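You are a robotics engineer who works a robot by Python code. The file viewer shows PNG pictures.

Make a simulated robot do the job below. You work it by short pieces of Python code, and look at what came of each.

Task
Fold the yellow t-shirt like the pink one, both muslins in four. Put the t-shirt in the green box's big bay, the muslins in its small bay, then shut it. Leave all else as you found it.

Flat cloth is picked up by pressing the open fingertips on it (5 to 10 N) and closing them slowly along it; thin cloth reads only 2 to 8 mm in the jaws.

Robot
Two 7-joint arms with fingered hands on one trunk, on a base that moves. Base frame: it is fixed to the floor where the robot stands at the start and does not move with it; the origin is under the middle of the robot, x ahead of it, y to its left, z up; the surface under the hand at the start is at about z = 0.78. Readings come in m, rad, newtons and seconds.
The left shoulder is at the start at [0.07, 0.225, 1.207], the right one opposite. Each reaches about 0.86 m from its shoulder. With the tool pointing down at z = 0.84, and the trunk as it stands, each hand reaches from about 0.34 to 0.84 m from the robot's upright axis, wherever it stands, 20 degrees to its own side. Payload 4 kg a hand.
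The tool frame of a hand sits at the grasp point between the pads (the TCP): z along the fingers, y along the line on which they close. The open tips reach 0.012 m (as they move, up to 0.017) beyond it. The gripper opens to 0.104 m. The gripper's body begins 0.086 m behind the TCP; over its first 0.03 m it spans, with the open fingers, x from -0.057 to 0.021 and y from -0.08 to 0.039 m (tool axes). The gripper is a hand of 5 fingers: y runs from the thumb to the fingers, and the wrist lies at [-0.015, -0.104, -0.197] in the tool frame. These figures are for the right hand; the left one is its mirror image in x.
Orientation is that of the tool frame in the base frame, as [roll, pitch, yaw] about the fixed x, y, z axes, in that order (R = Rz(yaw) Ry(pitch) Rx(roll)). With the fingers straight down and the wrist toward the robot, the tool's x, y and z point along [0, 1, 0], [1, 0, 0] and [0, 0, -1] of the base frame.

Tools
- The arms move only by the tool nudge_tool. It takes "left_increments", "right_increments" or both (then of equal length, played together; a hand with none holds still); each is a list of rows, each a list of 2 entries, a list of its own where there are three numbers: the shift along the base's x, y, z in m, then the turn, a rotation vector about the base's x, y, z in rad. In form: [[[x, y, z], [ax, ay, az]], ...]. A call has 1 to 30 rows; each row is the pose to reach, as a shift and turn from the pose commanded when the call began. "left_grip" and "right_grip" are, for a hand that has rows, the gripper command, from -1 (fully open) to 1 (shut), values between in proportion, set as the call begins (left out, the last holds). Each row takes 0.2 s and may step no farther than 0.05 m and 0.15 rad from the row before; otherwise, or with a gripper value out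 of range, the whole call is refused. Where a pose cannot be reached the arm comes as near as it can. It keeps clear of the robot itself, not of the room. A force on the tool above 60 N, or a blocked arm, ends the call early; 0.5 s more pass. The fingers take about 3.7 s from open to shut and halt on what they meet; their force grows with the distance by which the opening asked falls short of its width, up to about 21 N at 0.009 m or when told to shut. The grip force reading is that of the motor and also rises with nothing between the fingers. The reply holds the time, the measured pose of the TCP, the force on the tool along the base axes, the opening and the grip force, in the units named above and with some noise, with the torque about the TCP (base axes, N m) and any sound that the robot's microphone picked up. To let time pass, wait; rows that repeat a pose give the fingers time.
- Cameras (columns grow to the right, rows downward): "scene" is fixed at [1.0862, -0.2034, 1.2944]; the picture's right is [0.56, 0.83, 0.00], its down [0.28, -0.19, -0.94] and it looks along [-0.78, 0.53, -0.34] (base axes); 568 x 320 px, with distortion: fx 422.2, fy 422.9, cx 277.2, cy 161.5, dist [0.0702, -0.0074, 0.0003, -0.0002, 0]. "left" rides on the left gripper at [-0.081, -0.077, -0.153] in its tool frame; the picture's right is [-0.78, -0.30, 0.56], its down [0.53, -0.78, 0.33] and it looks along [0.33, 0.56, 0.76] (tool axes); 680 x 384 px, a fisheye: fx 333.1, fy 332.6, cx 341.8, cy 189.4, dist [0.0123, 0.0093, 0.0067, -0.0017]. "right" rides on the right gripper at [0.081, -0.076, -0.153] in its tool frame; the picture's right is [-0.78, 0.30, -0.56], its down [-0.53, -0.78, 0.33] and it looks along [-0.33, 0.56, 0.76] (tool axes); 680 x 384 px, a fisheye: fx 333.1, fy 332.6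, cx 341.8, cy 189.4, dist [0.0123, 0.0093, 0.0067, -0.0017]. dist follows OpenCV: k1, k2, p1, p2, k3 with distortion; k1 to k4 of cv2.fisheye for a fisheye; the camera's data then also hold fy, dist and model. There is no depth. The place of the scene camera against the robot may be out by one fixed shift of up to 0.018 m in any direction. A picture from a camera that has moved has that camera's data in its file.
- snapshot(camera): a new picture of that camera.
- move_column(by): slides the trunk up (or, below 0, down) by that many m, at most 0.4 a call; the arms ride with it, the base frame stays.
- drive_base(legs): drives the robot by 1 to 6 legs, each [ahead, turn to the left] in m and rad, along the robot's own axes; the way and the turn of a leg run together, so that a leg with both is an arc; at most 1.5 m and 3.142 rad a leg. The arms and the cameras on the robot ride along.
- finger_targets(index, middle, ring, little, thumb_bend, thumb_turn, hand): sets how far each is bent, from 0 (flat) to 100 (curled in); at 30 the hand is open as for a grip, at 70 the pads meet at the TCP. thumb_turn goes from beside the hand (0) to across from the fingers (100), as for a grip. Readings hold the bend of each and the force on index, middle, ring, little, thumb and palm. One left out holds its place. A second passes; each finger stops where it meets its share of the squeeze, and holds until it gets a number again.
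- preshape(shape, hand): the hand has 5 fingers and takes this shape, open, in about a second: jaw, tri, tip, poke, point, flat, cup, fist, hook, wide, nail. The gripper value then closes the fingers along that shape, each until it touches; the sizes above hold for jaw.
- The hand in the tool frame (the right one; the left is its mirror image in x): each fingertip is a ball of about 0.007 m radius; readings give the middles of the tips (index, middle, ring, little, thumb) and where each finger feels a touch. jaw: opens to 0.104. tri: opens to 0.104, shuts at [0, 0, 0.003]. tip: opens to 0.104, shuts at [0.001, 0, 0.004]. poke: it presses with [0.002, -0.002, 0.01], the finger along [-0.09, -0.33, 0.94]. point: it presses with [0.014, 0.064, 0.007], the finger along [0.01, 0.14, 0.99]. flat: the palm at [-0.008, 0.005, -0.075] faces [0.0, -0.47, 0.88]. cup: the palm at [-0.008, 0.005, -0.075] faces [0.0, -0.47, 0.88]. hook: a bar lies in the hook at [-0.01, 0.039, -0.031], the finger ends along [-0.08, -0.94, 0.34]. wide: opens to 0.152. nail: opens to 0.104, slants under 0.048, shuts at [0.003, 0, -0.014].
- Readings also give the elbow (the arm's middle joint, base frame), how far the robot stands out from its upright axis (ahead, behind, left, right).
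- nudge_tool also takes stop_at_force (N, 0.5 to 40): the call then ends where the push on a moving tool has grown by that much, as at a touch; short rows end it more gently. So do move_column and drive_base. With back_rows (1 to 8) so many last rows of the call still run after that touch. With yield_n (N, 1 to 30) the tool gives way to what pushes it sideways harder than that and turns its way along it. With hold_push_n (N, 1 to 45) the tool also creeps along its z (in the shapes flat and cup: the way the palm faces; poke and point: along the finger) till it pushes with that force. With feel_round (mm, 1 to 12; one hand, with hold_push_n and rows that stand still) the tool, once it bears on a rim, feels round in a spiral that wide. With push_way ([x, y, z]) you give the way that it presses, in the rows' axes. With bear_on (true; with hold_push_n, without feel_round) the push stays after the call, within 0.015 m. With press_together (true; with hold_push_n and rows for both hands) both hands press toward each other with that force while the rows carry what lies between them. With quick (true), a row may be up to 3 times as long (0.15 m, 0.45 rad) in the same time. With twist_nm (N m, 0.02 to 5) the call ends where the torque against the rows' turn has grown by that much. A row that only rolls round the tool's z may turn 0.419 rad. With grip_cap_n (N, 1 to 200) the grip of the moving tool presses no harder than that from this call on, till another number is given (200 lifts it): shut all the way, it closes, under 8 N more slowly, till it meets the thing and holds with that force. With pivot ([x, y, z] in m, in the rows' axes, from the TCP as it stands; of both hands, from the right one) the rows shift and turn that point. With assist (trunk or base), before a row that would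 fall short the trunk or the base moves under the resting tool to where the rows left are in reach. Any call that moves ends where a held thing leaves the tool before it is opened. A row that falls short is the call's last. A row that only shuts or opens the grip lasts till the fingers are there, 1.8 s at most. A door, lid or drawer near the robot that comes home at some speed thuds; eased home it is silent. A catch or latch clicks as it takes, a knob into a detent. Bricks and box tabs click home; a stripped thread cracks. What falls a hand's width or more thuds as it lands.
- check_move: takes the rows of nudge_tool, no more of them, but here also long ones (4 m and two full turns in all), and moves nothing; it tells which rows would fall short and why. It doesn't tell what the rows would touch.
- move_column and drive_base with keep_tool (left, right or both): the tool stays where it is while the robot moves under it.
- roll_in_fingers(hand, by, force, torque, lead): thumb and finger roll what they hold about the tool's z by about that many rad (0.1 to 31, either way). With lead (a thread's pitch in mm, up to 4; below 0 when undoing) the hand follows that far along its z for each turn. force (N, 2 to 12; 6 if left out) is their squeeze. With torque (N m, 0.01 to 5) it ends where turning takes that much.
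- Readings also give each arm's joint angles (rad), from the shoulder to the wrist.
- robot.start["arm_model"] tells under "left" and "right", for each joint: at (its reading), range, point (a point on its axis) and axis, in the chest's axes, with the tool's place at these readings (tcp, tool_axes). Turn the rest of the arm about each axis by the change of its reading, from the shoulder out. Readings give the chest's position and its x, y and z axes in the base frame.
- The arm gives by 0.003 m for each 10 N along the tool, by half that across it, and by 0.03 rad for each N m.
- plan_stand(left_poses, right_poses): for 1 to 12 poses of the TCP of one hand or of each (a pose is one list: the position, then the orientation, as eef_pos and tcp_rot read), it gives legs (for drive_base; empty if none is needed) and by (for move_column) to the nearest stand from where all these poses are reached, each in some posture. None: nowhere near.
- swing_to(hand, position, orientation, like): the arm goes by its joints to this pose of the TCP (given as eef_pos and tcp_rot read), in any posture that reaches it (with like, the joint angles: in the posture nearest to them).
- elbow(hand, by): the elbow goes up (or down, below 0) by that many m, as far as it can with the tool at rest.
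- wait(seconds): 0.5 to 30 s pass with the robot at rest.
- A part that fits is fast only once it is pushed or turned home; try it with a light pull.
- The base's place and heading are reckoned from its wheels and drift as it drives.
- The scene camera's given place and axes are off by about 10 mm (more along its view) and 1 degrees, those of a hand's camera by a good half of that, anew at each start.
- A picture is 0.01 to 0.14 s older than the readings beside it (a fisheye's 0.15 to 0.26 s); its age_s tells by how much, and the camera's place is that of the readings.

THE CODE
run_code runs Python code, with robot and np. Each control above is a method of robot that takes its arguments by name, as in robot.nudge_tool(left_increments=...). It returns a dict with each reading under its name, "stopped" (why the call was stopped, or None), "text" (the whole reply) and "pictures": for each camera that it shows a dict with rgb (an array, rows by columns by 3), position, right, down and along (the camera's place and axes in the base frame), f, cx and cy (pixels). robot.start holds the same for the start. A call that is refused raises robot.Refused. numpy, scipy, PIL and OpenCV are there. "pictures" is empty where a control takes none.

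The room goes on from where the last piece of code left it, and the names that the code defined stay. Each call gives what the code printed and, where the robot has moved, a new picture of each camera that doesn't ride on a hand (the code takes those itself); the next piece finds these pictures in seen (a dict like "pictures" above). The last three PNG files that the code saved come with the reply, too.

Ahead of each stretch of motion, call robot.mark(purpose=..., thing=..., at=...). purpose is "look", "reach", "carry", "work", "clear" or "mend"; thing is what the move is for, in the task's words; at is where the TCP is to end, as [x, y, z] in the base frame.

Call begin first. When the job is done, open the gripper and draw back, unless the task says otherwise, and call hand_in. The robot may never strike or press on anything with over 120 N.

Request:
begin()

```text
The code runs in /workdir/runs/start0.
t: 0.0
left_eef_pos: [0.5024, 0.3638, 1.1895]
left_tcp_rot: [3.141, 0.0, 1.573]
left_contact_force: [0.0, 0.0, 0.0]
left_wrist_torque: [0.0, 0.0, 0.0]
left_grip_width: 0.1037
left_grip_force: 0.1
left_shape: jaw
left_bend: [30.0, 30.0, 30.0, 30.0, 30.0, 97.0]
left_finger forces: [0.0, 0.1, 0.1, 0.1, 0.0, 0.0]
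left_fingertips: [[-0.0056, 0.0581, 0.003], [0.0109, 0.059, 0.0039], [0.0278, 0.0602, -0.0002], [0.0436, 0.0566, -0.0183], [0.0008, -0.0592, 0.0024]]
left_joint angles: [1.379, 1.199, -0.726, 1.904, 1.325, -1.698, 0.569]
left_elbow: [0.202, 0.528, 1.197]
right_eef_pos: [0.487, -0.148, 1.1895]
right_tcp_rot: [3.142, -0.002, 1.571]
right_contact_force: [0.0, 0.0, 0.0]
right_wrist_torque: [0.0, 0.0, 0.0]
right_grip_width: 0.1037
right_grip_force: 0.0
right_shape: jaw
right_bend: [30.0, 30.0, 30.0, 30.0, 30.0, 97.0]
right_finger forces: [0.1, 0.1, 0.0, 0.1, 0.0, 0.0]
right_fingertips: [[0.0053, 0.0585, 0.003], [-0.0111, 0.0591, 0.0043], [-0.028, 0.0588, -0.0005], [-0.0429, 0.0573, -0.0194], [-0.0003, -0.0582, 0.0014]]
right_joint angles: [1.751, 0.761, -1.162, 2.054, 1.307, -1.785, 1.197]
right_elbow: [0.316, -0.439, 1.26]
trunk travel left (down, up): [-0.702, 0.238]
robot x, y, heading: [-0.0007, -0.001, 0.0]
stands out: [0.58, 0.27, 0.6, 0.51]
chest position: [0.0002, 0.0001, 1.2072]
chest axes: [[1.0, 0.0, -0.0002], [0.0, 1.0, -0.0001], [0.0002, 0.0001, 1.0]]
at 0 s; pictures: scene
```

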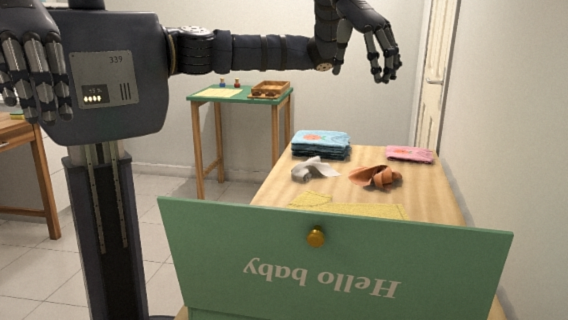

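```python
from PIL import Image
import cv2, json
def save(p,name,scale=2):
    im=Image.fromarray(p['rgb']); im=im.resize((int(im.width*scale),int(im.height*scale)),Image.LANCZOS); im.save(name)
print(robot.start.keys())
print(robot.start['arm_model'])
P={}
for c in ['scene','left','right']:
    r=robot.snapshot(camera=c)
    p=r['pictures'][c]; P[c]=p
    print(c,{k:v for k,v in p.items() if k!='rgb'})
    save(p,c+'0.png',2.5 if c=='scene' else 2)
```

```text
dict_keys(['stopped', 'text', 't', 'left_eef_pos', 'left_tcp_rot', 'left_contact_force', 'left_wrist_torque', 'left_grip_width', 'left_grip_force', 'left_shape', 'left_bend', 'left_finger forces', 'left_fingertips', 'left_joint angles', 'left_elbow', 'right_eef_pos', 'right_tcp_rot', 'right_contact_force', 'right_wrist_torque', 'right_grip_width', 'right_grip_force', 'right_shape', 'right_bend', 'right_finger forces', 'right_fingertips', 'right_joint angles', 'right_elbow', 'trunk travel left (down, up)', 'robot x, y, heading', 'stands out', 'chest position', 'chest axes', 'pictures', 'arm_model'])
{'left': {'at': [1.37951, 1.19974, -0.72693, 1.9045, 1.32418, -1.69786, 0.56828], 'range': [[-1.15192, 2.96706], [-0.40143, 2.56563], [-2.56563, 2.56563], [0.03491, 2.51327], [-2.86234, 2.86234], [-2.00713, 2.00713], [-3.00197, 3.00197]], 'point': [[0.0698, 0.1549, 0.0001], [0.0698, 0.2249, 0.0001], [0.105, 0.3172, -0.0067], [0.2023, 0.5276, -0.0103], [0.2726, 0.4908, 0.0524], [0.3974, 0.3784, 0.1799], [0.4305, 0.3785, 0.136]], 'axis': [[0.0, -1.0, -0.0001], [0.1899, -0.0001, 0.9818], [-0.356, -0.9319, 0.0688], [0.5576, -0.2709, -0.7847], [-0.592, 0.5329, -0.6046], [-0.4283, -0.8435, -0.3242], [-0.6023, -0.001, 0.7983]], 'slides': [False, False, False, False, False, False, False], 'tcp': [0.502, 0.3636, -0.0173], 'tool_axes':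 [[-0.0016, 1.0, 0.0001], [1.0, 0.0016, 0.0006], [0.0006, 0.0001, -1.0]]}, 'right': {'at': [1.75091, 0.76044, -1.16169, 2.0546, 1.3076, -1.78617, 1.19799], 'range': [[-1.15192, 2.96706], [-0.40143, 2.56563], [-2.56563, 2.56563], [0.03491, 2.51327], [-2.86234, 2.86234], [-2.00713, 2.00713], [-3.00197, 3.00197]], 'point': [[0.0698, -0.1551, 0.0001], [0.0698, -0.2251, 0.0001], [0.1403, -0.2933, 0.0129], [0.316, -0.4393, 0.053], [0.3492, -0.3551, 0.0983], [0.3821, -0.1635, 0.1798], [0.4152, -0.1634, 0.1358]], 'axis': [[0.0, -1.0, -0.0001], [0.1793, 0.0001, -0.9838], [0.7128, -0.6892, 0.1298], [-0.4342, -0.2882, 0.8535], [0.1561, 0.909, 0.3864], [0.7437, -0.3656, 0.5597], [0.6017, 0.0012, -0.7987]], 'slides': [False, False, False, False, False, False, False], 'tcp': [0.4866, -0.1482, -0.0175], 'tool_axes': [[0.0005, 1.0, 0.0018], [1.0, -0.0005, -0.0002], [-0.0002, 0.0018, -1.0]]}}
scene {'position': array([ 1.0862, -0.2034,  1.2944]), 'right': array([0.5606, 0.8281, 0.    ]), 'down': array([ 0.2829, -0.1915, -0.9399]), 'along': array([-0.7783,  0.5269, -0.3416]), 'f': 422.2, 'cx': 277.2, 'cy': 161.5, 'fy': 422.9, 'dist': array([ 0.0702, -0.0074,  0.0003, -0.0002,  0.    ]), 'model': 'radial', 'age_s': 0.076}
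left {'position': array([0.4257, 0.2823, 1.3415]), 'right': array([-0.2952, -0.7765, -0.5566]), 'down': array([-0.7773,  0.5339, -0.3326]), 'along': array([ 0.5555,  0.3344, -0.7613]), 'f': 333.1, 'cx': 341.8, 'cy': 189.4, 'fy': 332.6, 'dist': array([ 0.0123,  0.0093,  0.0067, -0.0017]), 'model': 'fisheye', 'age_s': 0.193}
right {'position': array([ 0.4096, -0.0672,  1.3413]), 'right': array([ 0.2955, -0.7773,  0.5555]), 'down': array([-0.7776, -0.5335, -0.3329]), 'along': array([ 0.5551, -0.3335, -0.762 ]), 'f': 333.1, 'cx': 341.8, 'cy': 189.4, 'fy': 332.6, 'dist': array([ 0.0123,  0.0093,  0.0067, -0.0017]), 'model': 'fisheye', 'age_s': 0.216}
at 0 s; pictures: scene0.png, left0.png, right0.png
```

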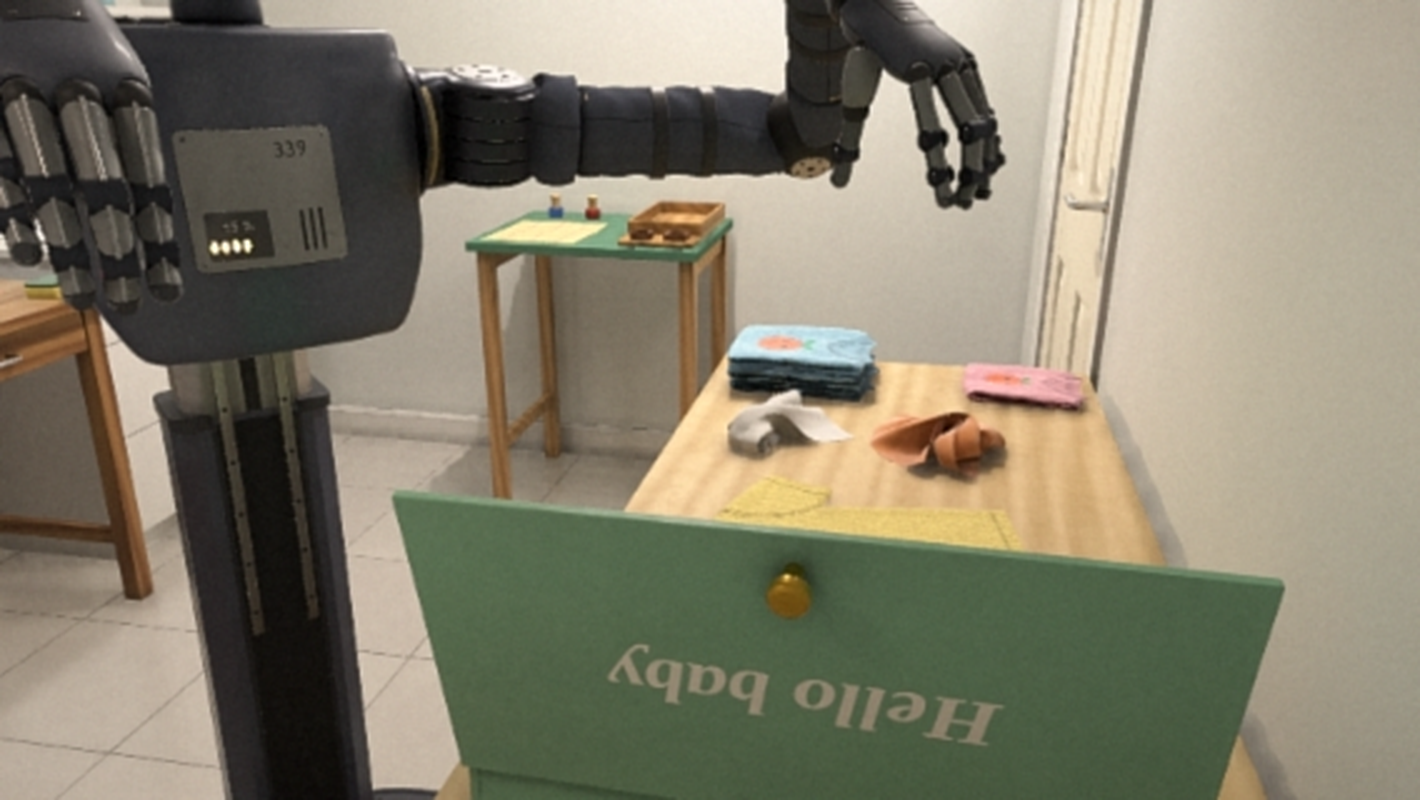

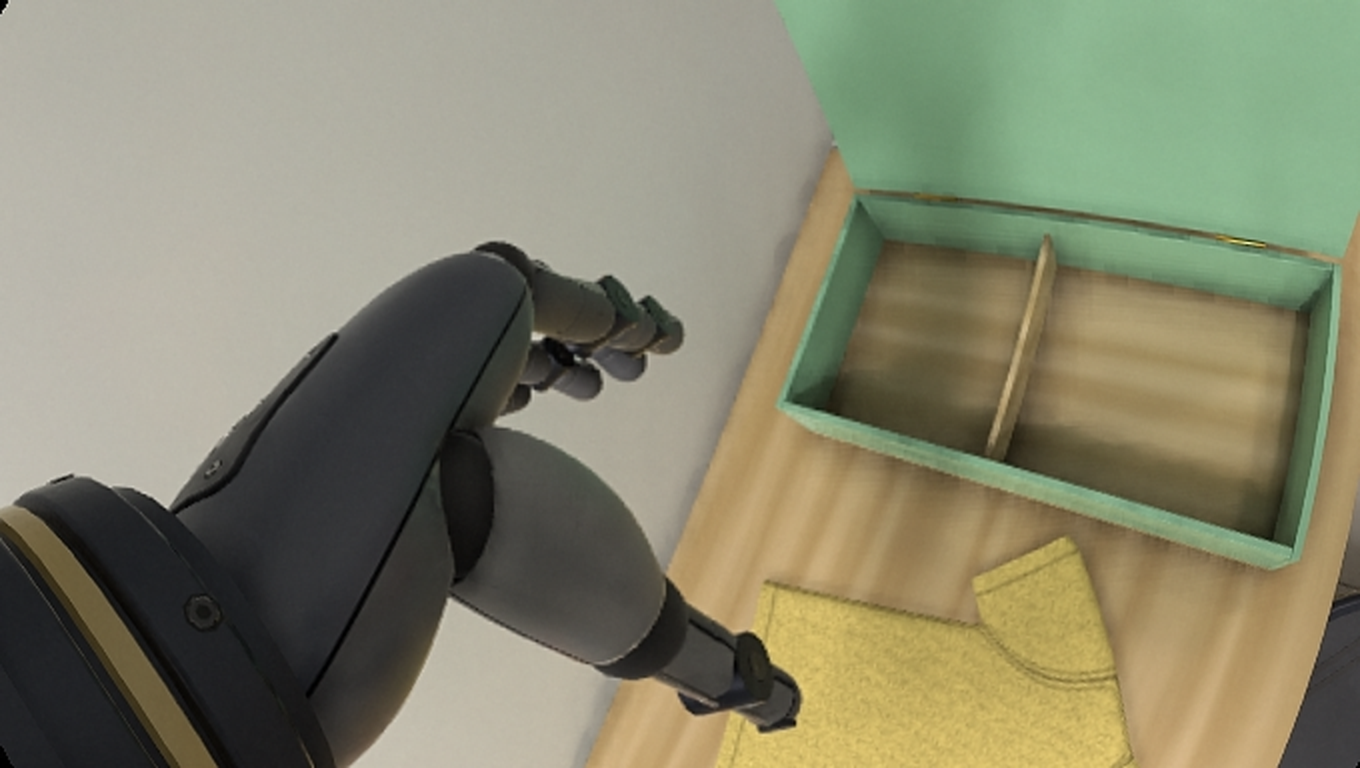

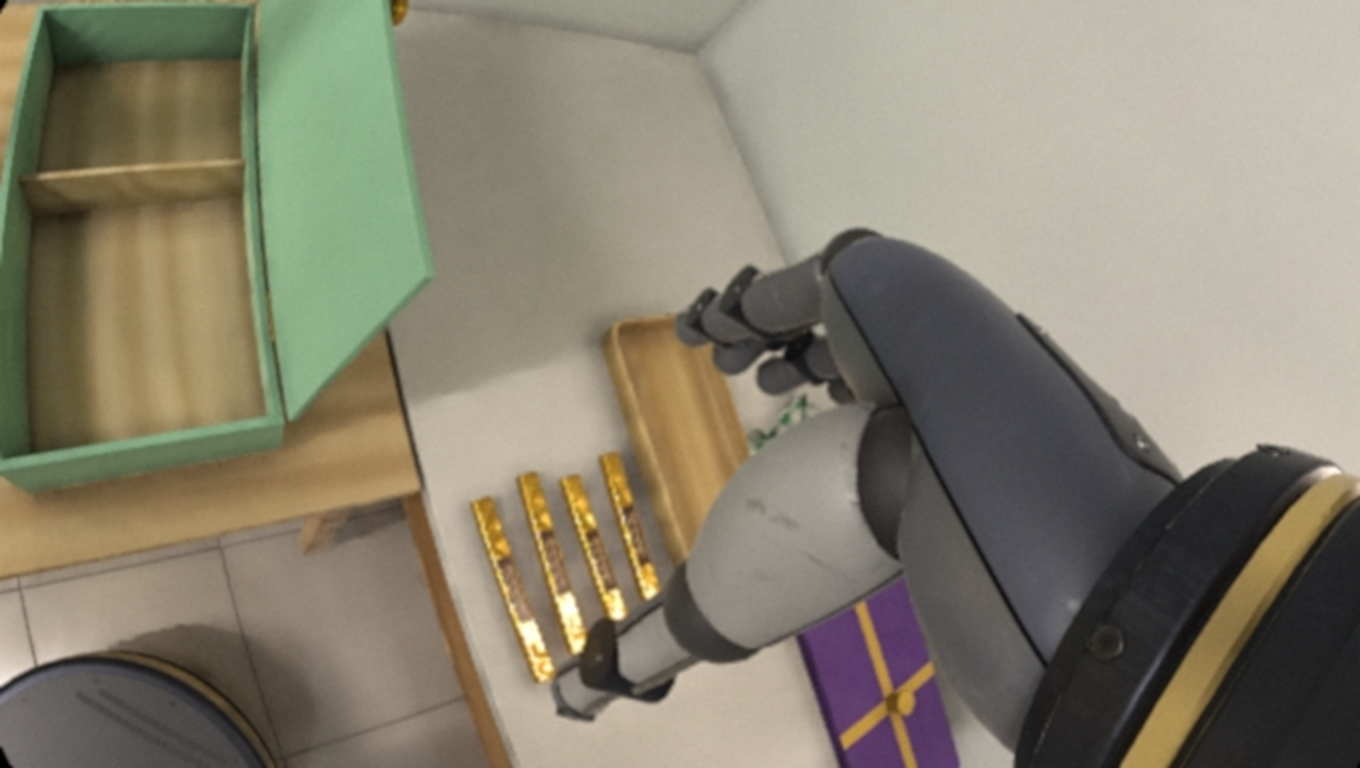

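```python
def proj(p,X):
    X=np.atleast_2d(np.asarray(X,float))-p['position']
    x=X@p['right']; y=X@p['down']; z=X@p['along']
    d=p['dist']
    if p['model']=='fisheye':
        r=np.hypot(x,y); th=np.arctan2(r,z)
        td=th*(1+d[0]*th**2+d[1]*th**4+d[2]*th**6+d[3]*th**8)
        s=td/np.maximum(r,1e-9)
        u=p['f']*x*s+p['cx']; v=p['fy']*y*s+p['cy']
        bad=th>1.5
    else:
        a=x/z;b=y/z;r2=a*a+b*b
        k=1+d[0]*r2+d[1]*r2*r2+d[4]*r2**3
        u=p['f']*(a*k+2*d[2]*a*b+d[3]*(r2+2*a*a))+p['cx']; v=p['fy']*(b*k+d[2]*(r2+2*b*b)+2*d[3]*a*b)+p['cy']
        bad=(z<=0)|(r2>2)
    u=np.where(bad,-1e4,u); v=np.where(bad,-1e4,v)
    return np.stack([u,v],-1)
def ray(p,u,v):
    K=np.array([[p['f'],0,p['cx']],[0,p['fy'],p['cy']],[0,0,1]])
    if p['model']=='fisheye':
        a=(u-p['cx'])/p['f']; b=(v-p['cy'])/p['fy']; td=np.hypot(a,b); th=td; d=p['dist']
        for i in range(20): th=td/(1+d[0]*th**2+d[1]*th**4+d[2]*th**6+d[3]*th**8)
        c=np.array([a/td*np.sin(th),b/td*np.sin(th),np.cos(th)])
    else:
        a,b=cv2.undistortPoints(np.array([[[u,v]]],float),K,p['dist'])[0,0]; c=np.array([a,b,1])
    w=c[0]*p['right']+c[1]*p['down']+c[2]*p['along']; return w/np.linalg.norm(w)
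def hit(p,u,v,z=0.78,s=1):
    w=ray(p,(u+.5)/s-.5,(v+.5)/s-.5); t=(z-p['position'][2])/w[2]; return p['position']+t*w
def tri(obs):
    A=np.zeros((3,3));b=np.zeros(3);L=[]
    for p,u,v,s in obs:
        w=ray(p,(u+.5)/s-.5,(v+.5)/s-.5); M=np.eye(3)-np.outer(w,w); A+=M;b+=M@p['position'];L.append((M,p['position']))
    X=np.linalg.solve(A,b); return X,[float(np.linalg.norm(M@(X-o))) for M,o in L]
def ortho(p,x0,x1,y0,y1,z=0.78,res=0.001,grid=0.1,name=None):
    # up = +x, left=+y
    xs=np.arange(x1,x0,-res); ys=np.arange(y1,y0,-res)
    Y,X=np.meshgrid(ys,xs); uv=proj(p,np.stack([X.ravel(),Y.ravel(),np.full(X.size,z)],-1)).astype(np.float32)
    im=cv2.remap(p['rgb'],uv[:,0].reshape(X.shape),uv[:,1].reshape(X.shape),cv2.INTER_CUBIC)
    im=np.ascontiguousarray(im)
    if grid:
        for gx in np.arange(np.ceil(x0/grid)*grid,x1,grid):
            r=int(round((x1-gx)/res)); cv2.line(im,(0,r),(im.shape[1],r),(0,0,255),1); cv2.putText(im,'%.2f'%gx,(2,r-2),0,0.45,(255,0,0),1)
        for gy in np.arange(np.ceil(y0/grid)*grid,y1,grid):
            c=int(round((y1-gy)/res)); cv2.line(im,(c,0),(c,im.shape[0]),(0,0,255),1); cv2.putText(im,'%.2f'%gy,(c+2,12),0,0.45,(255,0,0),1)
    if name: Image.fromarray(im).save(name)
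    return im
for c in P: ortho(P[c],-0.7,1.2,-0.7,1.4,res=0.002,name='o_'+c+'.png')
```

```text
at 0 s; pictures: o_scene.png, o_left.png, o_right.png
```

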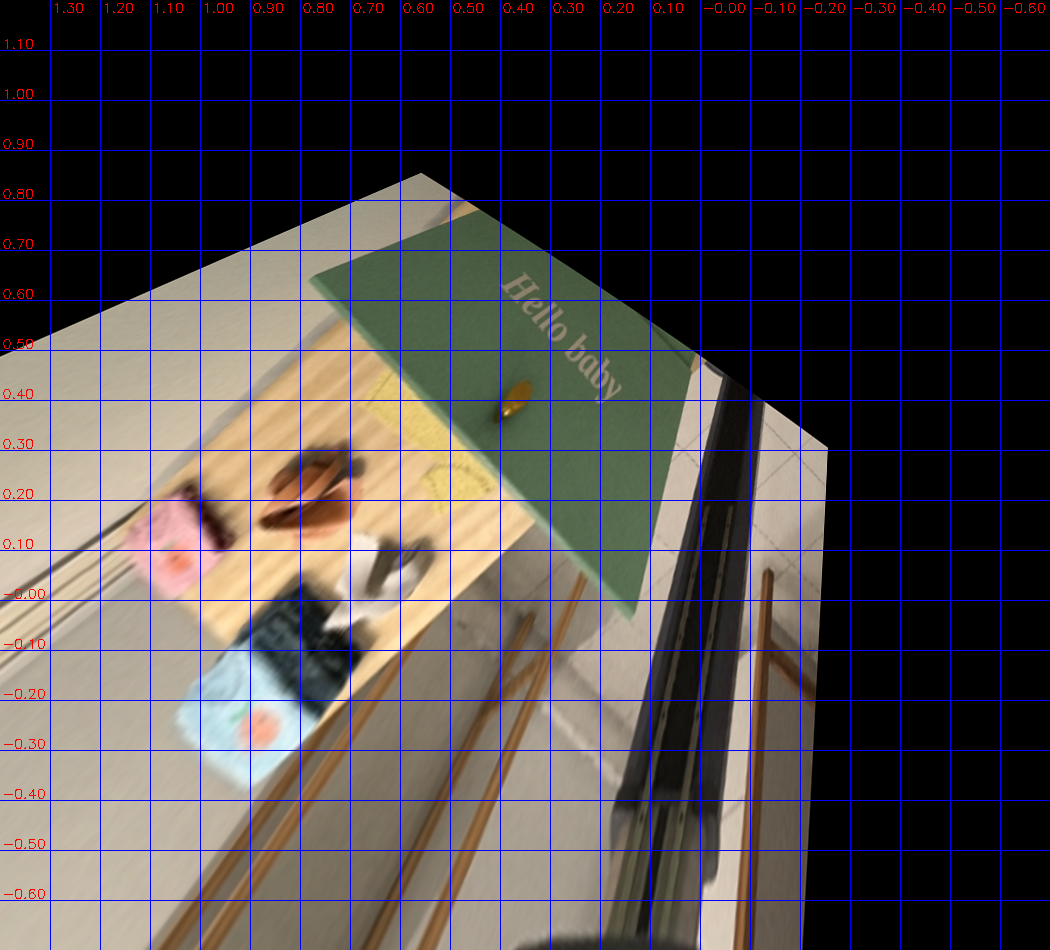

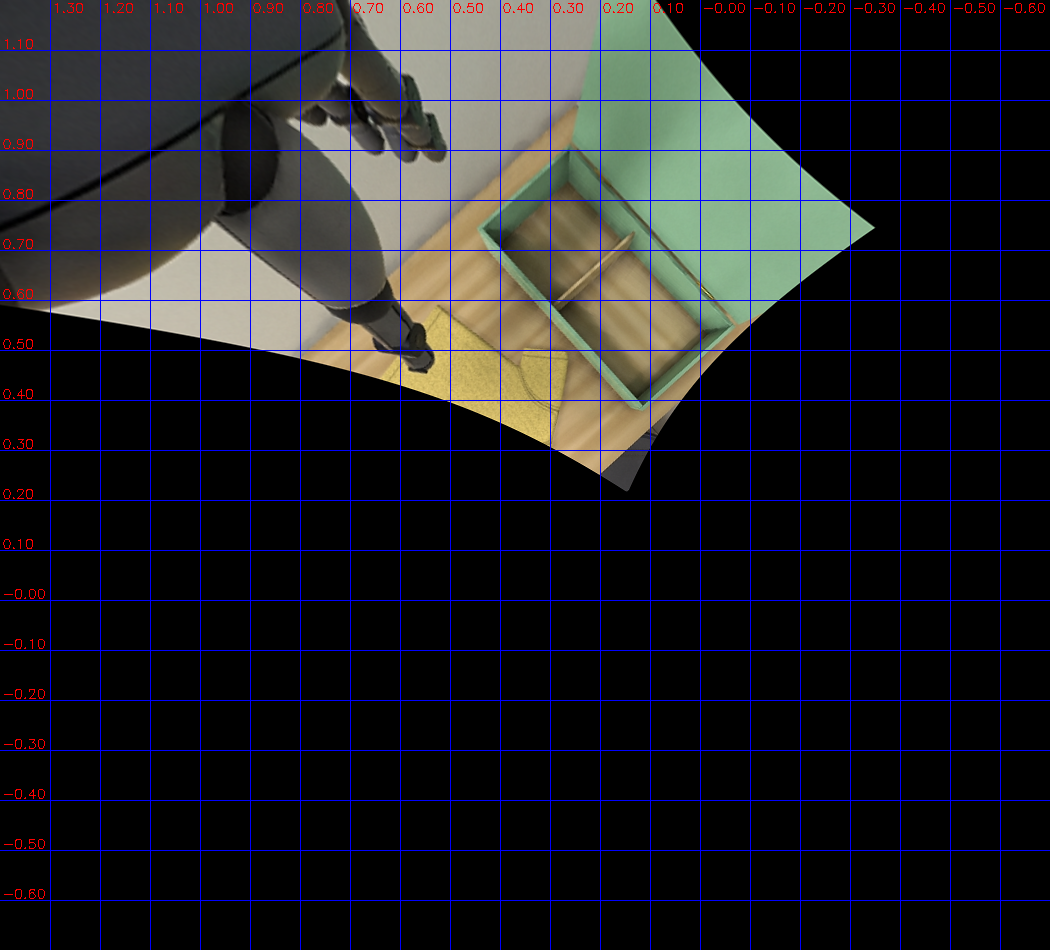

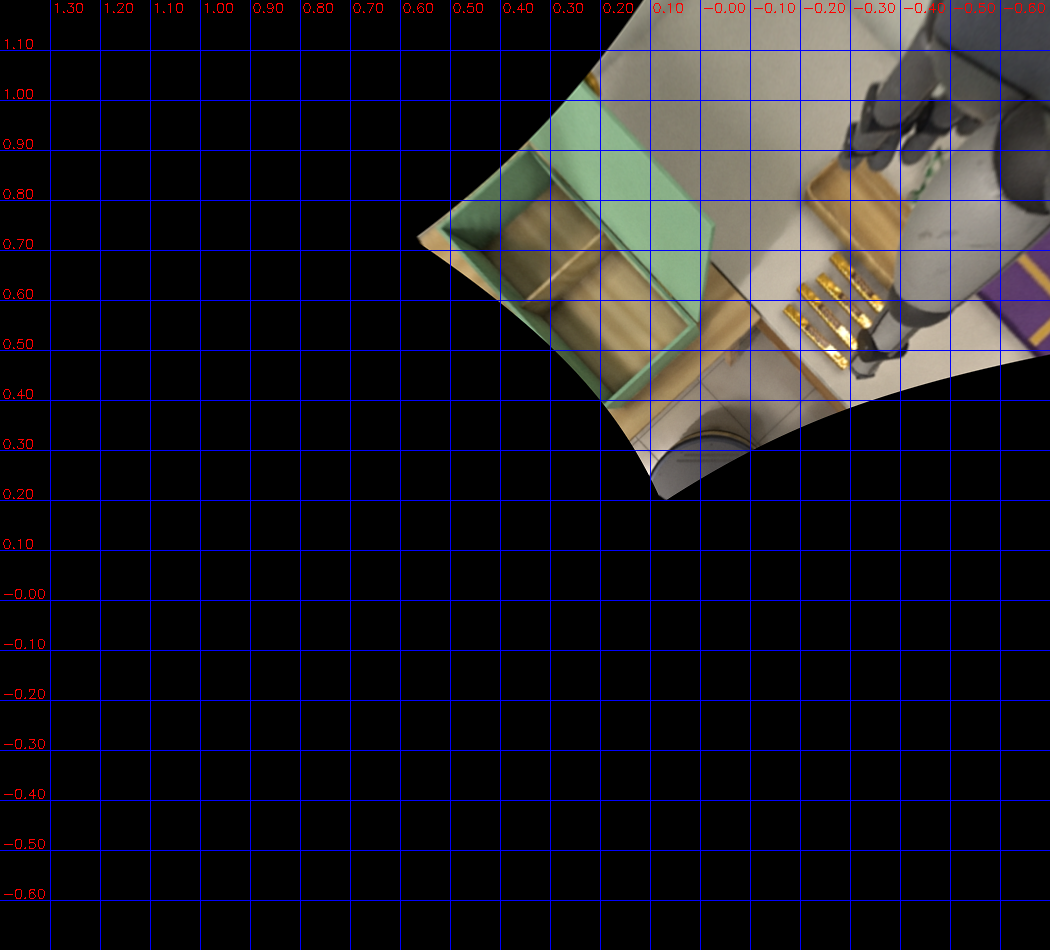

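```python
np.set_printoptions(precision=4,suppress=True,linewidth=160)
L,R,S=P['left'],P['right'],P['scene']
print('lid near top',tri([(S,394,493,2.5),(R,432,275,2)]))
print('box near hinge',tri([(L,1339,263,2),(R,283,420,2)]))
print('box far hinge',tri([(L,858,195,2),(R,254,4,2)]))
print('box near front',tri([(L,1297,558,2),(R,-3,468,2)]))
print('div hinge',tri([(L,1048,236,2),(R,243,161,2)]))
print('div front',tri([(L,992,455,2),(R,22,179,2)]))
for n,p,u,v,s in [('fe',R,0,579,2),('corner',R,421,489,2),('fe',L,1278,765,2),('fe',L,1340,560,2),('fe',S,626,512,2.5),('fe corner',S,724,360,2.5),('be',S,1090,375,2.5),('be',S,1163,560,2.5),('be',L,586,765,2),('be',L,834,148,2),('re',R,388,335,2)]:
    print(n,hit(p,u,v,0.78,s))
im=Image.fromarray(S['rgb']).crop((270,110,470,230)).resize((1400,840),Image.LANCZOS); im.save('c.png')
```

```text
lid near top (array([ 0.5796, -0.0484,  1.0616]), [0.0010971234886275867, 0.0010971234886275976])
box near hinge (array([ 0.5268, -0.0043,  0.8845]), [0.00015845678672112682, 0.00015845678672103265])
box far hinge (array([0.8143, 0.2638, 0.8882]), [8.597600581245977e-05, 8.597600581250345e-05])
box near front (array([0.3895, 0.1458, 0.8799]), [0.0004050798252637823, 0.0004050798252637642])
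div hinge (array([0.687 , 0.1557, 0.8659]), [0.00020095292251948052, 0.000200952922519258])
div front (array([0.5606, 0.2879, 0.8713]), [0.0012673806619000055, 0.001267380661900221])
fe [0.3183 0.1415 0.78  ]
corner [ 0.5667 -0.1209  0.78  ]
fe [0.2526 0.2006 0.78  ]
fe [0.36   0.0868 0.78  ]
fe [0.1617 0.3314 0.78  ]
fe corner [-0.2322  0.7481  0.78  ]
be [0.1447 1.1661 0.78  ]
be [0.5569 0.7247 0.78  ]
be [0.4858 0.7976 0.78  ]
be [0.9871 0.248  0.78  ]
re [ 0.6728 -0.0257  0.78  ]
at 0 s; pictures: c.png
```

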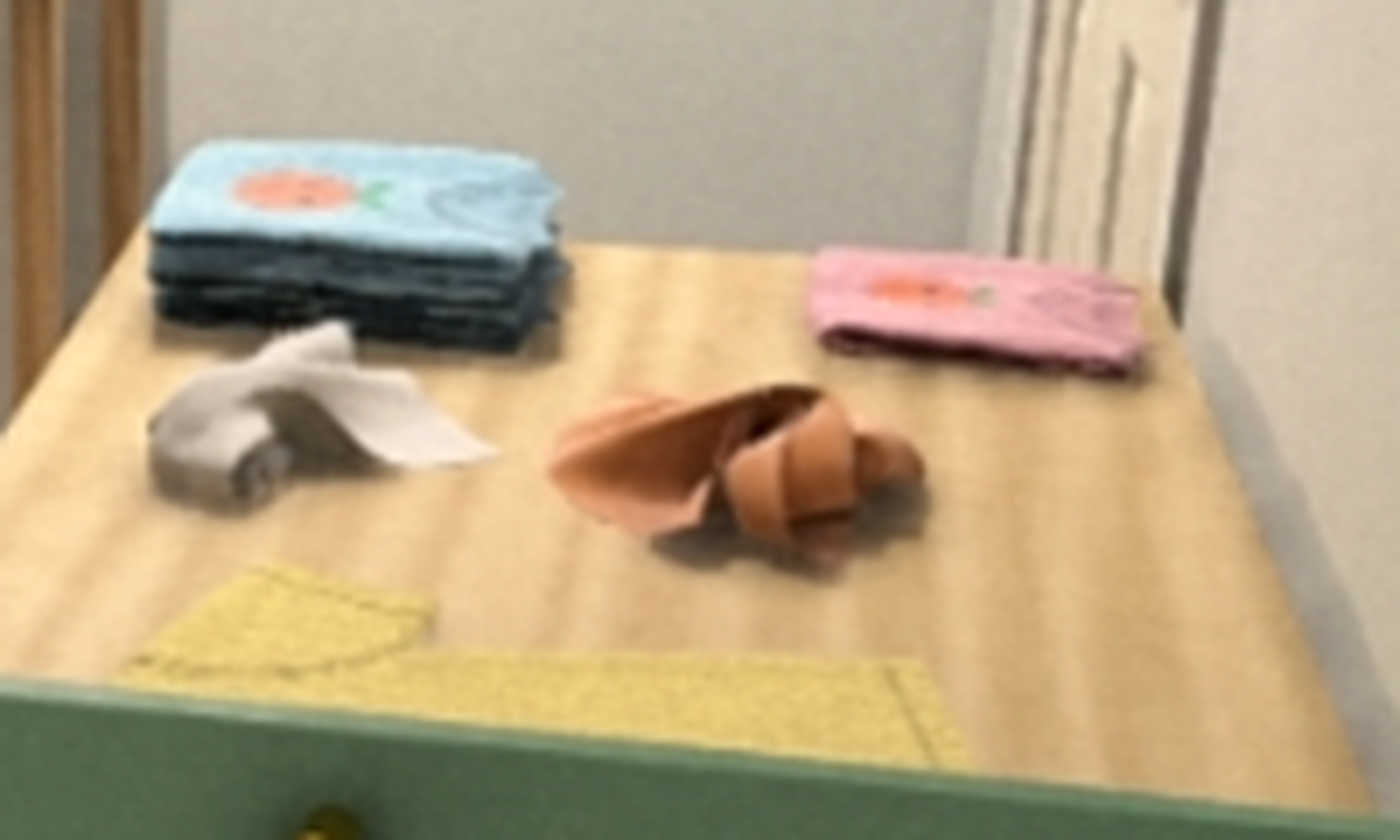

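```python
from scipy.spatial.transform import Rotation as Rot
from scipy.optimize import least_squares
AM=robot.start['arm_model']
TH=np.radians(42.8)
RT=Rot.from_euler('z',TH).as_matrix()   # table->base
def T2B(p): return RT@np.asarray(p,float)
def B2T(p): return RT.T@np.asarray(p,float)
def fk(h,q):
    m=AM[h]; Rr=np.eye(3); t=np.zeros(3); pts=[]
    for i in range(7):
        p=np.array(m['point'][i]); a=np.array(m['axis'][i]); a=a/np.linalg.norm(a)
        pts.append(Rr@p+t)
        Ri=Rot.from_rotvec(a*(q[i]-m['at'][i])).as_matrix()
        t=Rr@(p-Ri@p)+t; Rr=Rr@Ri
    return Rr@np.array(m['tcp'])+t, Rr@np.array(m['tool_axes']).T, np.array(pts)
def ik(h,pos,Rm,q0=None):
    m=AM[h]; rg=np.array(m['range']); q0=np.array(m['at'] if q0 is None else q0)
    def f(q):
        p,Rr,_=fk(h,q); return np.r_[(p-pos)*10,Rot.from_matrix(Rr@Rm.T).as_rotvec()*2,(q-q0)*0.01]
    s=least_squares(f,np.clip(q0,rg[:,0]+.06,rg[:,1]-.06),bounds=(rg[:,0]+.05,rg[:,1]-.05),max_nfev=60)
    r=f(s.x); return s.x,np.linalg.norm(r[:3])/10,np.linalg.norm(r[3:6])/2
def Rdown(yaw_deg):
    # tool y points along yaw (in the frame used), z down
    a=np.radians(yaw_deg); y=np.array([np.cos(a),np.sin(a),0]); z=np.array([0,0,-1.]); return np.stack([np.cross(y,z),y,z],1)
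print(fk('left',AM['left']['at'])[1])
for h in ['left']:
  for zc in [1.207,1.107]:
    for yaw in [0,-45,-90,45]:
        print(h,'chest',zc,'yaw',yaw)
        for x in [0.72,0.66,0.6,0.5,0.4,0.33,0.27]:
            row=''
            for y in [0.45,0.3,0.15,0.0,-0.1,-0.2]:
                q,e,er=ik(h,np.array([x,y,0.79-zc]),Rdown(yaw))
                row+=' ok ' if e<0.002 and er<0.02 else ' -- '
            print('  x',x,row)
```

```text
[[-0.0016  1.      0.0006]
 [ 1.      0.0016  0.0001]
 [ 0.0001  0.0006 -1.    ]]
left chest 1.207 yaw 0
  x 0.72  ok  ok  ok  ok  --  -- 
  x 0.66  ok  ok  ok  ok  ok  -- 
  x 0.6  ok  ok  ok  ok  ok  -- 
  x 0.5  ok  ok  ok  ok  ok  ok 
  x 0.4  ok  ok  ok  ok  ok  ok 
  x 0.33  ok  ok  ok  ok  ok  ok 
  x 0.27  ok  ok  --  ok  ok  ok 
left chest 1.207 yaw -45
  x 0.72  --  --  ok  ok  --  -- 
  x 0.66  --  ok  ok  ok  ok  -- 
  x 0.6  ok  ok  ok  ok  ok  ok 
  x 0.5  ok  ok  ok  ok  ok  ok 
  x 0.4  ok  ok  ok  ok  ok  ok 
  x 0.33  ok  ok  ok  ok  ok  ok 
  x 0.27  ok  ok  ok  ok  ok  ok 
left chest 1.207 yaw -90
  x 0.72  --  --  --  --  --  -- 
  x 0.66  --  --  ok  --  --  -- 
  x 0.6  --  ok  ok  ok  ok  -- 
  x 0.5  ok  ok  ok  ok  ok  ok 
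  x 0.4  ok  ok  ok  ok  ok  ok 
  x 0.33  ok  ok  ok  ok  ok  ok 
  x 0.27  ok  ok  ok  ok  ok  ok 
left chest 1.207 yaw 45
  x 0.72  ok  ok  ok  --  --  -- 
  x 0.66  ok  ok  ok  ok  --  -- 
  x 0.6  ok  ok  ok  ok  --  -- 
  x 0.5  ok  ok  ok  ok  ok  -- 
  x 0.4  ok  ok  ok  ok  ok  -- 
  x 0.33  ok  ok  ok  ok  ok  -- 
  x 0.27  ok  --  ok  --  ok  -- 
left chest 1.107 yaw 0
  x 0.72  ok  ok  ok  ok  ok  -- 
  x 0.66  ok  ok  ok  ok  ok  -- 
  x 0.6  ok  ok  ok  ok  ok  ok 
  x 0.5  ok  ok  ok  ok  ok  ok 
  x 0.4  ok  ok  ok  ok  ok  ok 
  x 0.33  ok  --  --  ok  ok  ok 
  x 0.27  ok  --  --  ok  ok  -- 
left chest 1.107 yaw -45
  x 0.72  --  ok  ok  ok  --  -- 
  x 0.66  ok  ok  ok  ok  ok  -- 
  x 0.6  ok  ok  ok  ok  ok  ok 
  x 0.5  ok  ok  ok  ok  ok  ok 
  x 0.4  ok  ok  ok  ok  ok  ok 
  x 0.33  ok  ok  --  ok  ok  ok 
  x 0.27  ok  --  --  --  ok  ok 
left chest 1.107 yaw -90
  x 0.72  --  --  --  --  --  -- 
  x 0.66  --  ok  ok  ok  --  -- 
  x 0.6  --  ok  ok  ok  ok  -- 
  x 0.5  ok  ok  ok  ok  ok  ok 
  x 0.4  ok  ok  ok  ok  ok  ok 
  x 0.33  ok  ok  ok  ok  ok  ok 
  x 0.27  ok  ok  ok  ok  ok  ok 
left chest 1.107 yaw 45
  x 0.72  ok  ok  ok  --  --  -- 
  x 0.66  ok  ok  ok  ok  --  -- 
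  x 0.6  ok  ok  ok  ok  ok  -- 
  x 0.5  ok  ok  ok  ok  ok  -- 
  x 0.4  ok  ok  ok  ok  ok  -- 
  x 0.33  ok  --  ok  ok  ok  -- 
  x 0.27  --  --  --  --  --  --
at 0 s; pictures: none, as the robot has not moved
```

```python
def show(r,keys=('eef_pos','tcp_rot','contact_force','grip_width','grip_force','finger forces')):
    print('t',r['t'],'stopped',r['stopped'],'base',r.get('robot x, y, heading'),'chest',r.get('chest position'))
    for h in ['left','right']:
        print(h,{k:r.get(h+'_'+k) for k in keys})
def snap(c):
    return robot.snapshot(camera=c)['pictures'][c]
goal=T2B([0.13,0.10,0])
robot.mark(purpose='reach',thing='yellow t-shirt',at=[0.2,0.6,1.19])
h1=np.arctan2(goal[1]+0.001,goal[0]+0.0007); d=np.hypot(goal[1]+0.001,goal[0])
r=robot.drive_base(legs=[[0,float(h1)],[float(d),0]])
show(r); print(r['text'][:300])
L1,R1=snap('left'),snap('right')
save(L1,'l.png'); save(R1,'r.png')
```

```text
t 5.0 stopped None base [0.0326, 0.1555, 1.376] chest [0.0307, 0.1559, 1.2072]
left {'eef_pos': [-0.2284, 0.7193, 1.1915], 'tcp_rot': [3.138, 0.0, 2.948], 'contact_force': [-0.3, 0.9, 0.0], 'grip_width': 0.1037, 'grip_force': 0.1, 'finger forces': [0.0, 0.1, 0.0, 0.0, 0.0, 0.0]}
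right {'eef_pos': [0.2705, 0.6045, 1.191], 'tcp_rot': [3.138, -0.002, 2.946], 'contact_force': [0.8, -1.5, 0.1], 'grip_width': 0.1037, 'grip_force': 0.0, 'finger forces': [0.0, 0.0, 0.0, 0.1, 0.0, 0.1]}
t: 5.0
left_eef_pos: [-0.2284, 0.7193, 1.1915]
left_tcp_rot: [3.138, 0.0, 2.948]
left_contact_force: [-0.3, 0.9, 0.0]
left_wrist_torque: [-0.26, 0.11, -0.15]
left_grip_width: 0.1037
left_grip_force: 0.1
left_shape: jaw
left_bend: [30.0, 30.0, 30.0, 30.0, 30.0, 97.0]
left_finger forces: [0.0, 0.1, 0.
at 5 s; pictures: scene, l.png, r.png
```

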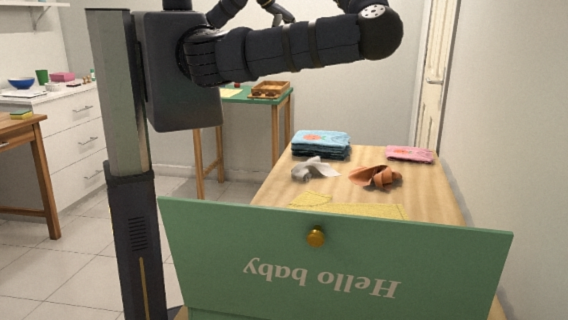

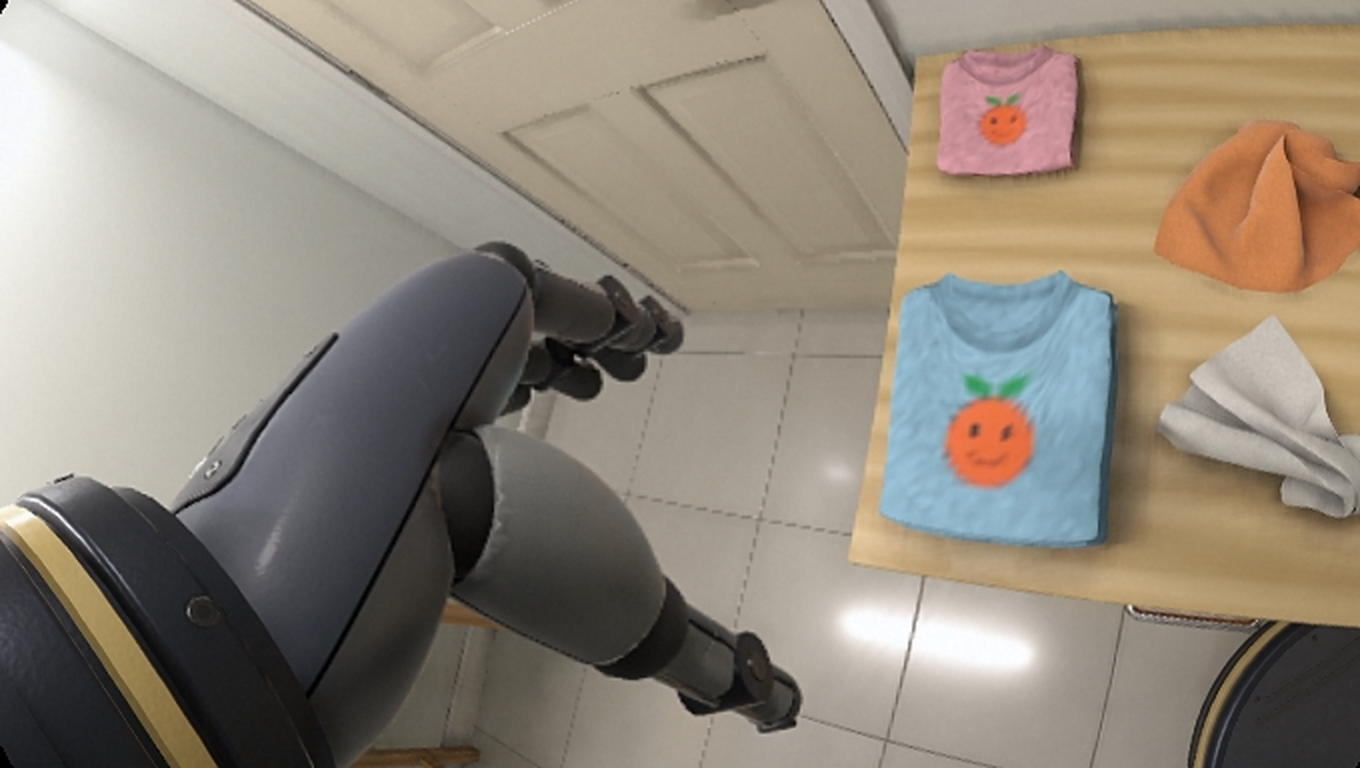

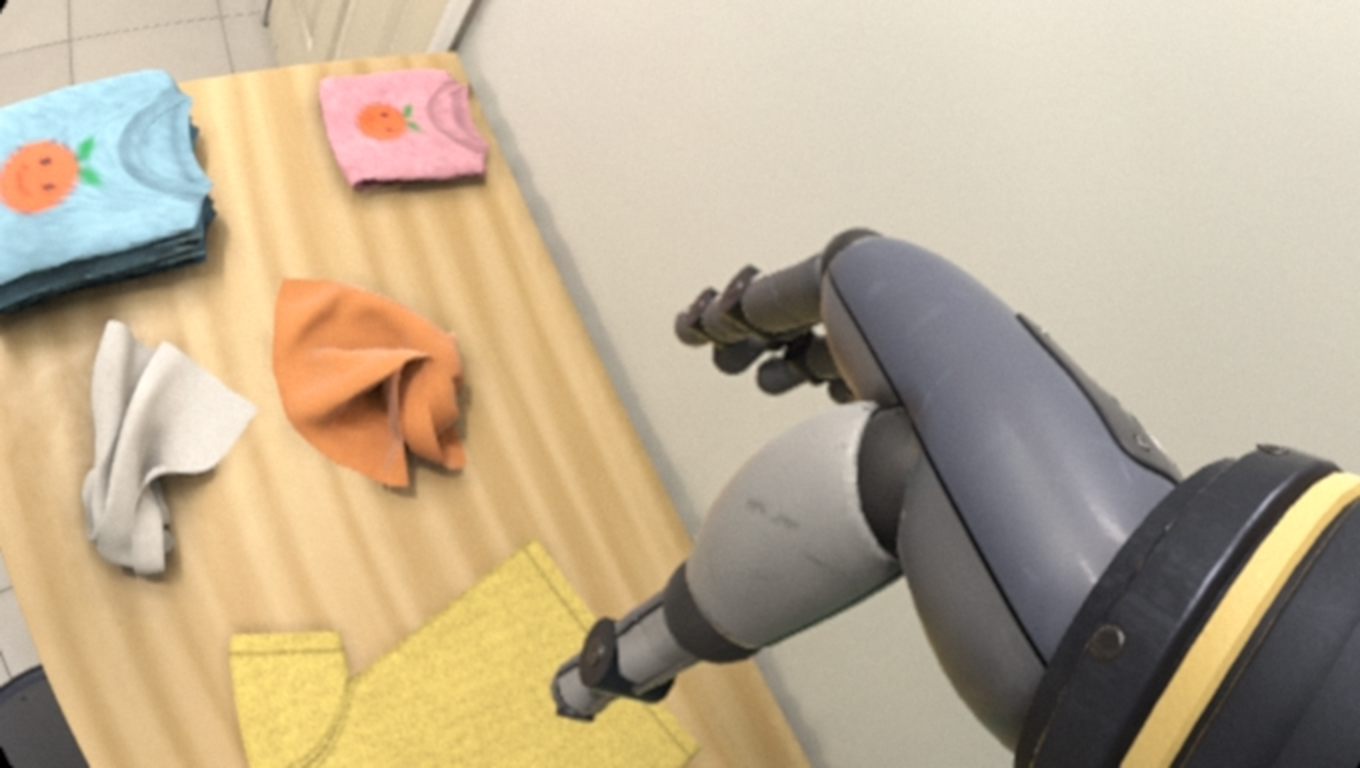

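```python
def toT(p):
    q=dict(p)
    for k in ['position','right','down','along']: q[k]=B2T(p[k])
    return q
L1t,R1t=toT(L1),toT(R1)
for n,a,b in [('pink near left',(938,170),(321,82)),('pink near right',(1073,165),(353,184)),('pink far right',(1078,53),(486,172)),('pink far left',(943,66),(450,72)),('print',(1002,126),(381,121)),('table corner',(917,57),(459,54)),('white corner',(1274,315),(257,409)),('orange corner',(1155,250),(282,279)),('blue print',(990,443),(38,177))]:
    print(n,tri([(L1t,*a,2),(R1t,*b,2)]))
a=ortho(L1t,0.3,0.95,0.2,0.8,res=0.001,grid=0.05,z=0.78,name='a.png')
b=ortho(R1t,0.3,0.95,-0.05,0.8,res=0.001,grid=0.05,z=0.78,name='b.png')
Image.fromarray(np.hstack([np.array(Image.fromarray(L1['rgb']).crop((450,10,560,100)).resize((770,630),Image.LANCZOS)),np.array(Image.fromarray(R1['rgb']).crop((150,20,260,110)).resize((770,630),Image.LANCZOS))])).save('c.png')
```

```text
pink near left (array([0.6982, 0.7336, 0.8273]), [0.001222048860627936, 0.0012220488606279455])
pink near right (array([0.6928, 0.6038, 0.8281]), [0.0007173019160755013, 0.0007173019160757188])
pink far right (array([0.8263, 0.5865, 0.8346]), [0.0004531062642741066, 0.000453106264274213])
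pink far left (array([0.8476, 0.7346, 0.8196]), [0.0010454124990134305, 0.0010454124990135945])
print (array([0.7424, 0.6693, 0.831 ]), [0.0005509218047008603, 0.0005509218047010381])
table corner (array([0.8734, 0.7669, 0.8144]), [0.0019035460683708271, 0.0019035460683709557])
white corner (array([0.551 , 0.4365, 0.8131]), [0.0005562390825260639, 0.0005562390825259566])
orange corner (array([0.6065, 0.5349, 0.8182]), [0.0009695302962797554, 0.000969530296279728])
blue print (array([0.4247, 0.6613, 0.8649]), [0.000830849021317736, 0.0008308490213177488])
at 5 s; pictures: a.png, b.png, c.png
```

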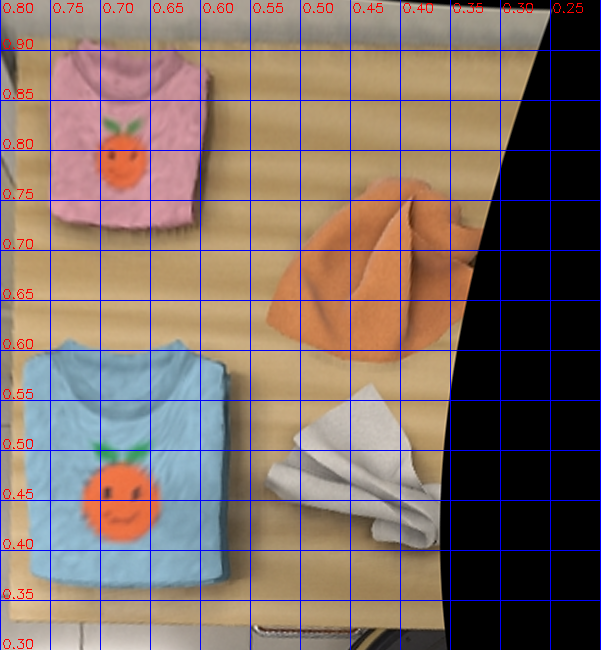

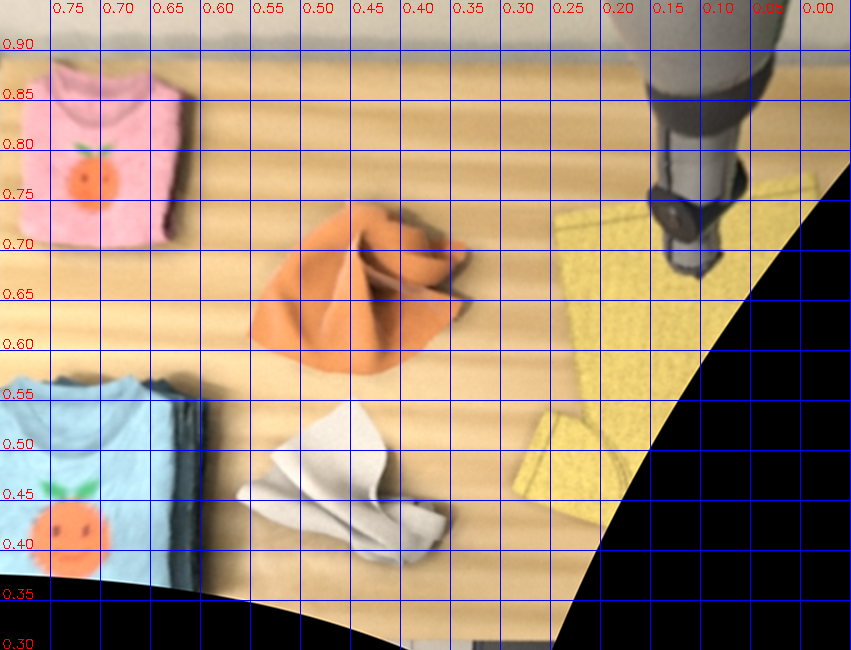

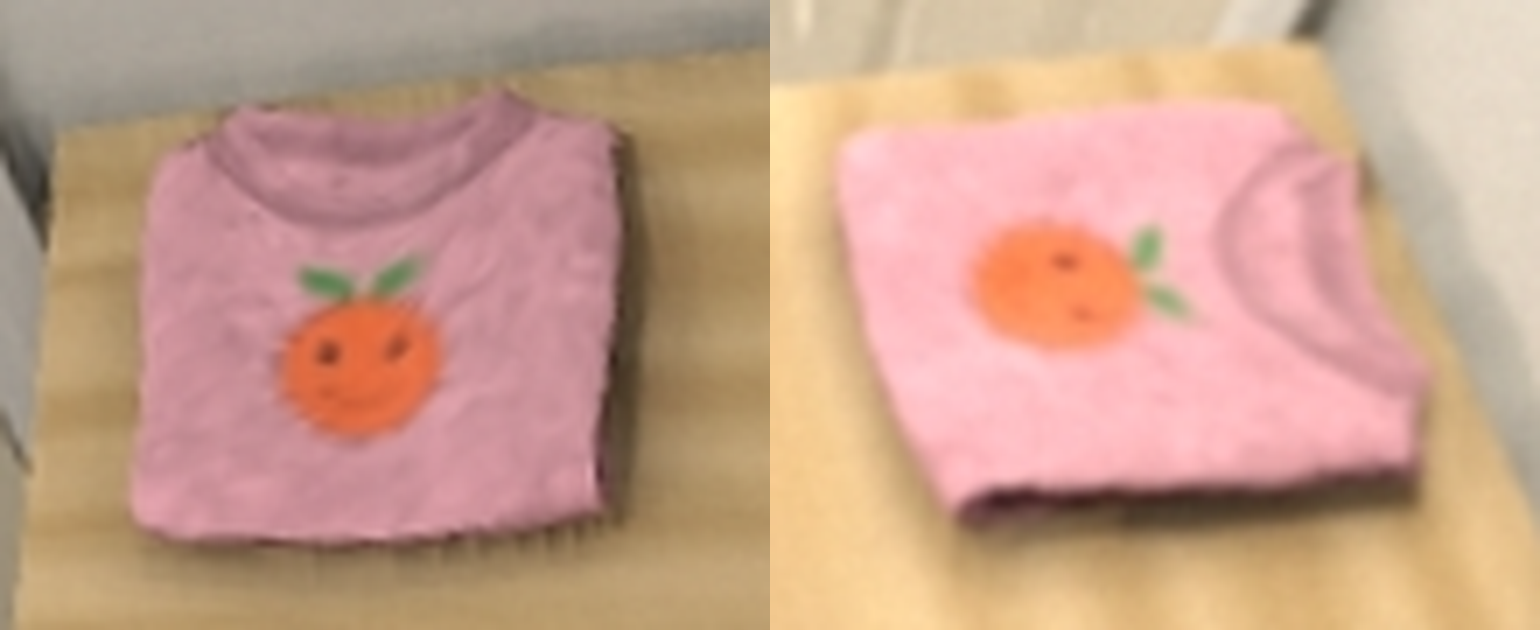

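```python
r=robot.drive_base(legs=[[0,float(TH-1.376)]])
show(r); print(B2T(r['chest position']))
L2,R2=toT(snap('left')),toT(snap('right'))
save(L2,'l.png'); save(R2,'r.png')
a=ortho(L2,0.3,0.95,-0.25,0.45,res=0.001,grid=0.05,z=0.80)
b=ortho(R2,0.3,0.95,-0.25,0.45,res=0.001,grid=0.05,z=0.80)
Image.fromarray(np.hstack([a,b])).save('a.png')
```

```text
t 7.3 stopped None base [0.0324, 0.1567, 0.748] chest [0.0309, 0.16, 1.2072]
left {'eef_pos': [0.15, 0.7688, 1.1895], 'tcp_rot': [-3.142, 0.0, 2.323], 'contact_force': [0.7, -0.2, 2.1], 'grip_width': 0.1037, 'grip_force': 0.0, 'finger forces': [0.0, 0.0, 0.1, 0.0, 0.0, 0.1]}
right {'eef_pos': [0.4878, 0.384, 1.1899], 'tcp_rot': [-3.142, -0.002, 2.319], 'contact_force': [-0.6, -2.6, -1.6], 'grip_width': 0.1037, 'grip_force': 0.1, 'finger forces': [0.1, 0.0, 0.1, 0.0, 0.0, 0.0]}
[0.1314 0.0964 1.2072]
at 7 s; pictures: scene, l.png, r.png, a.png
```

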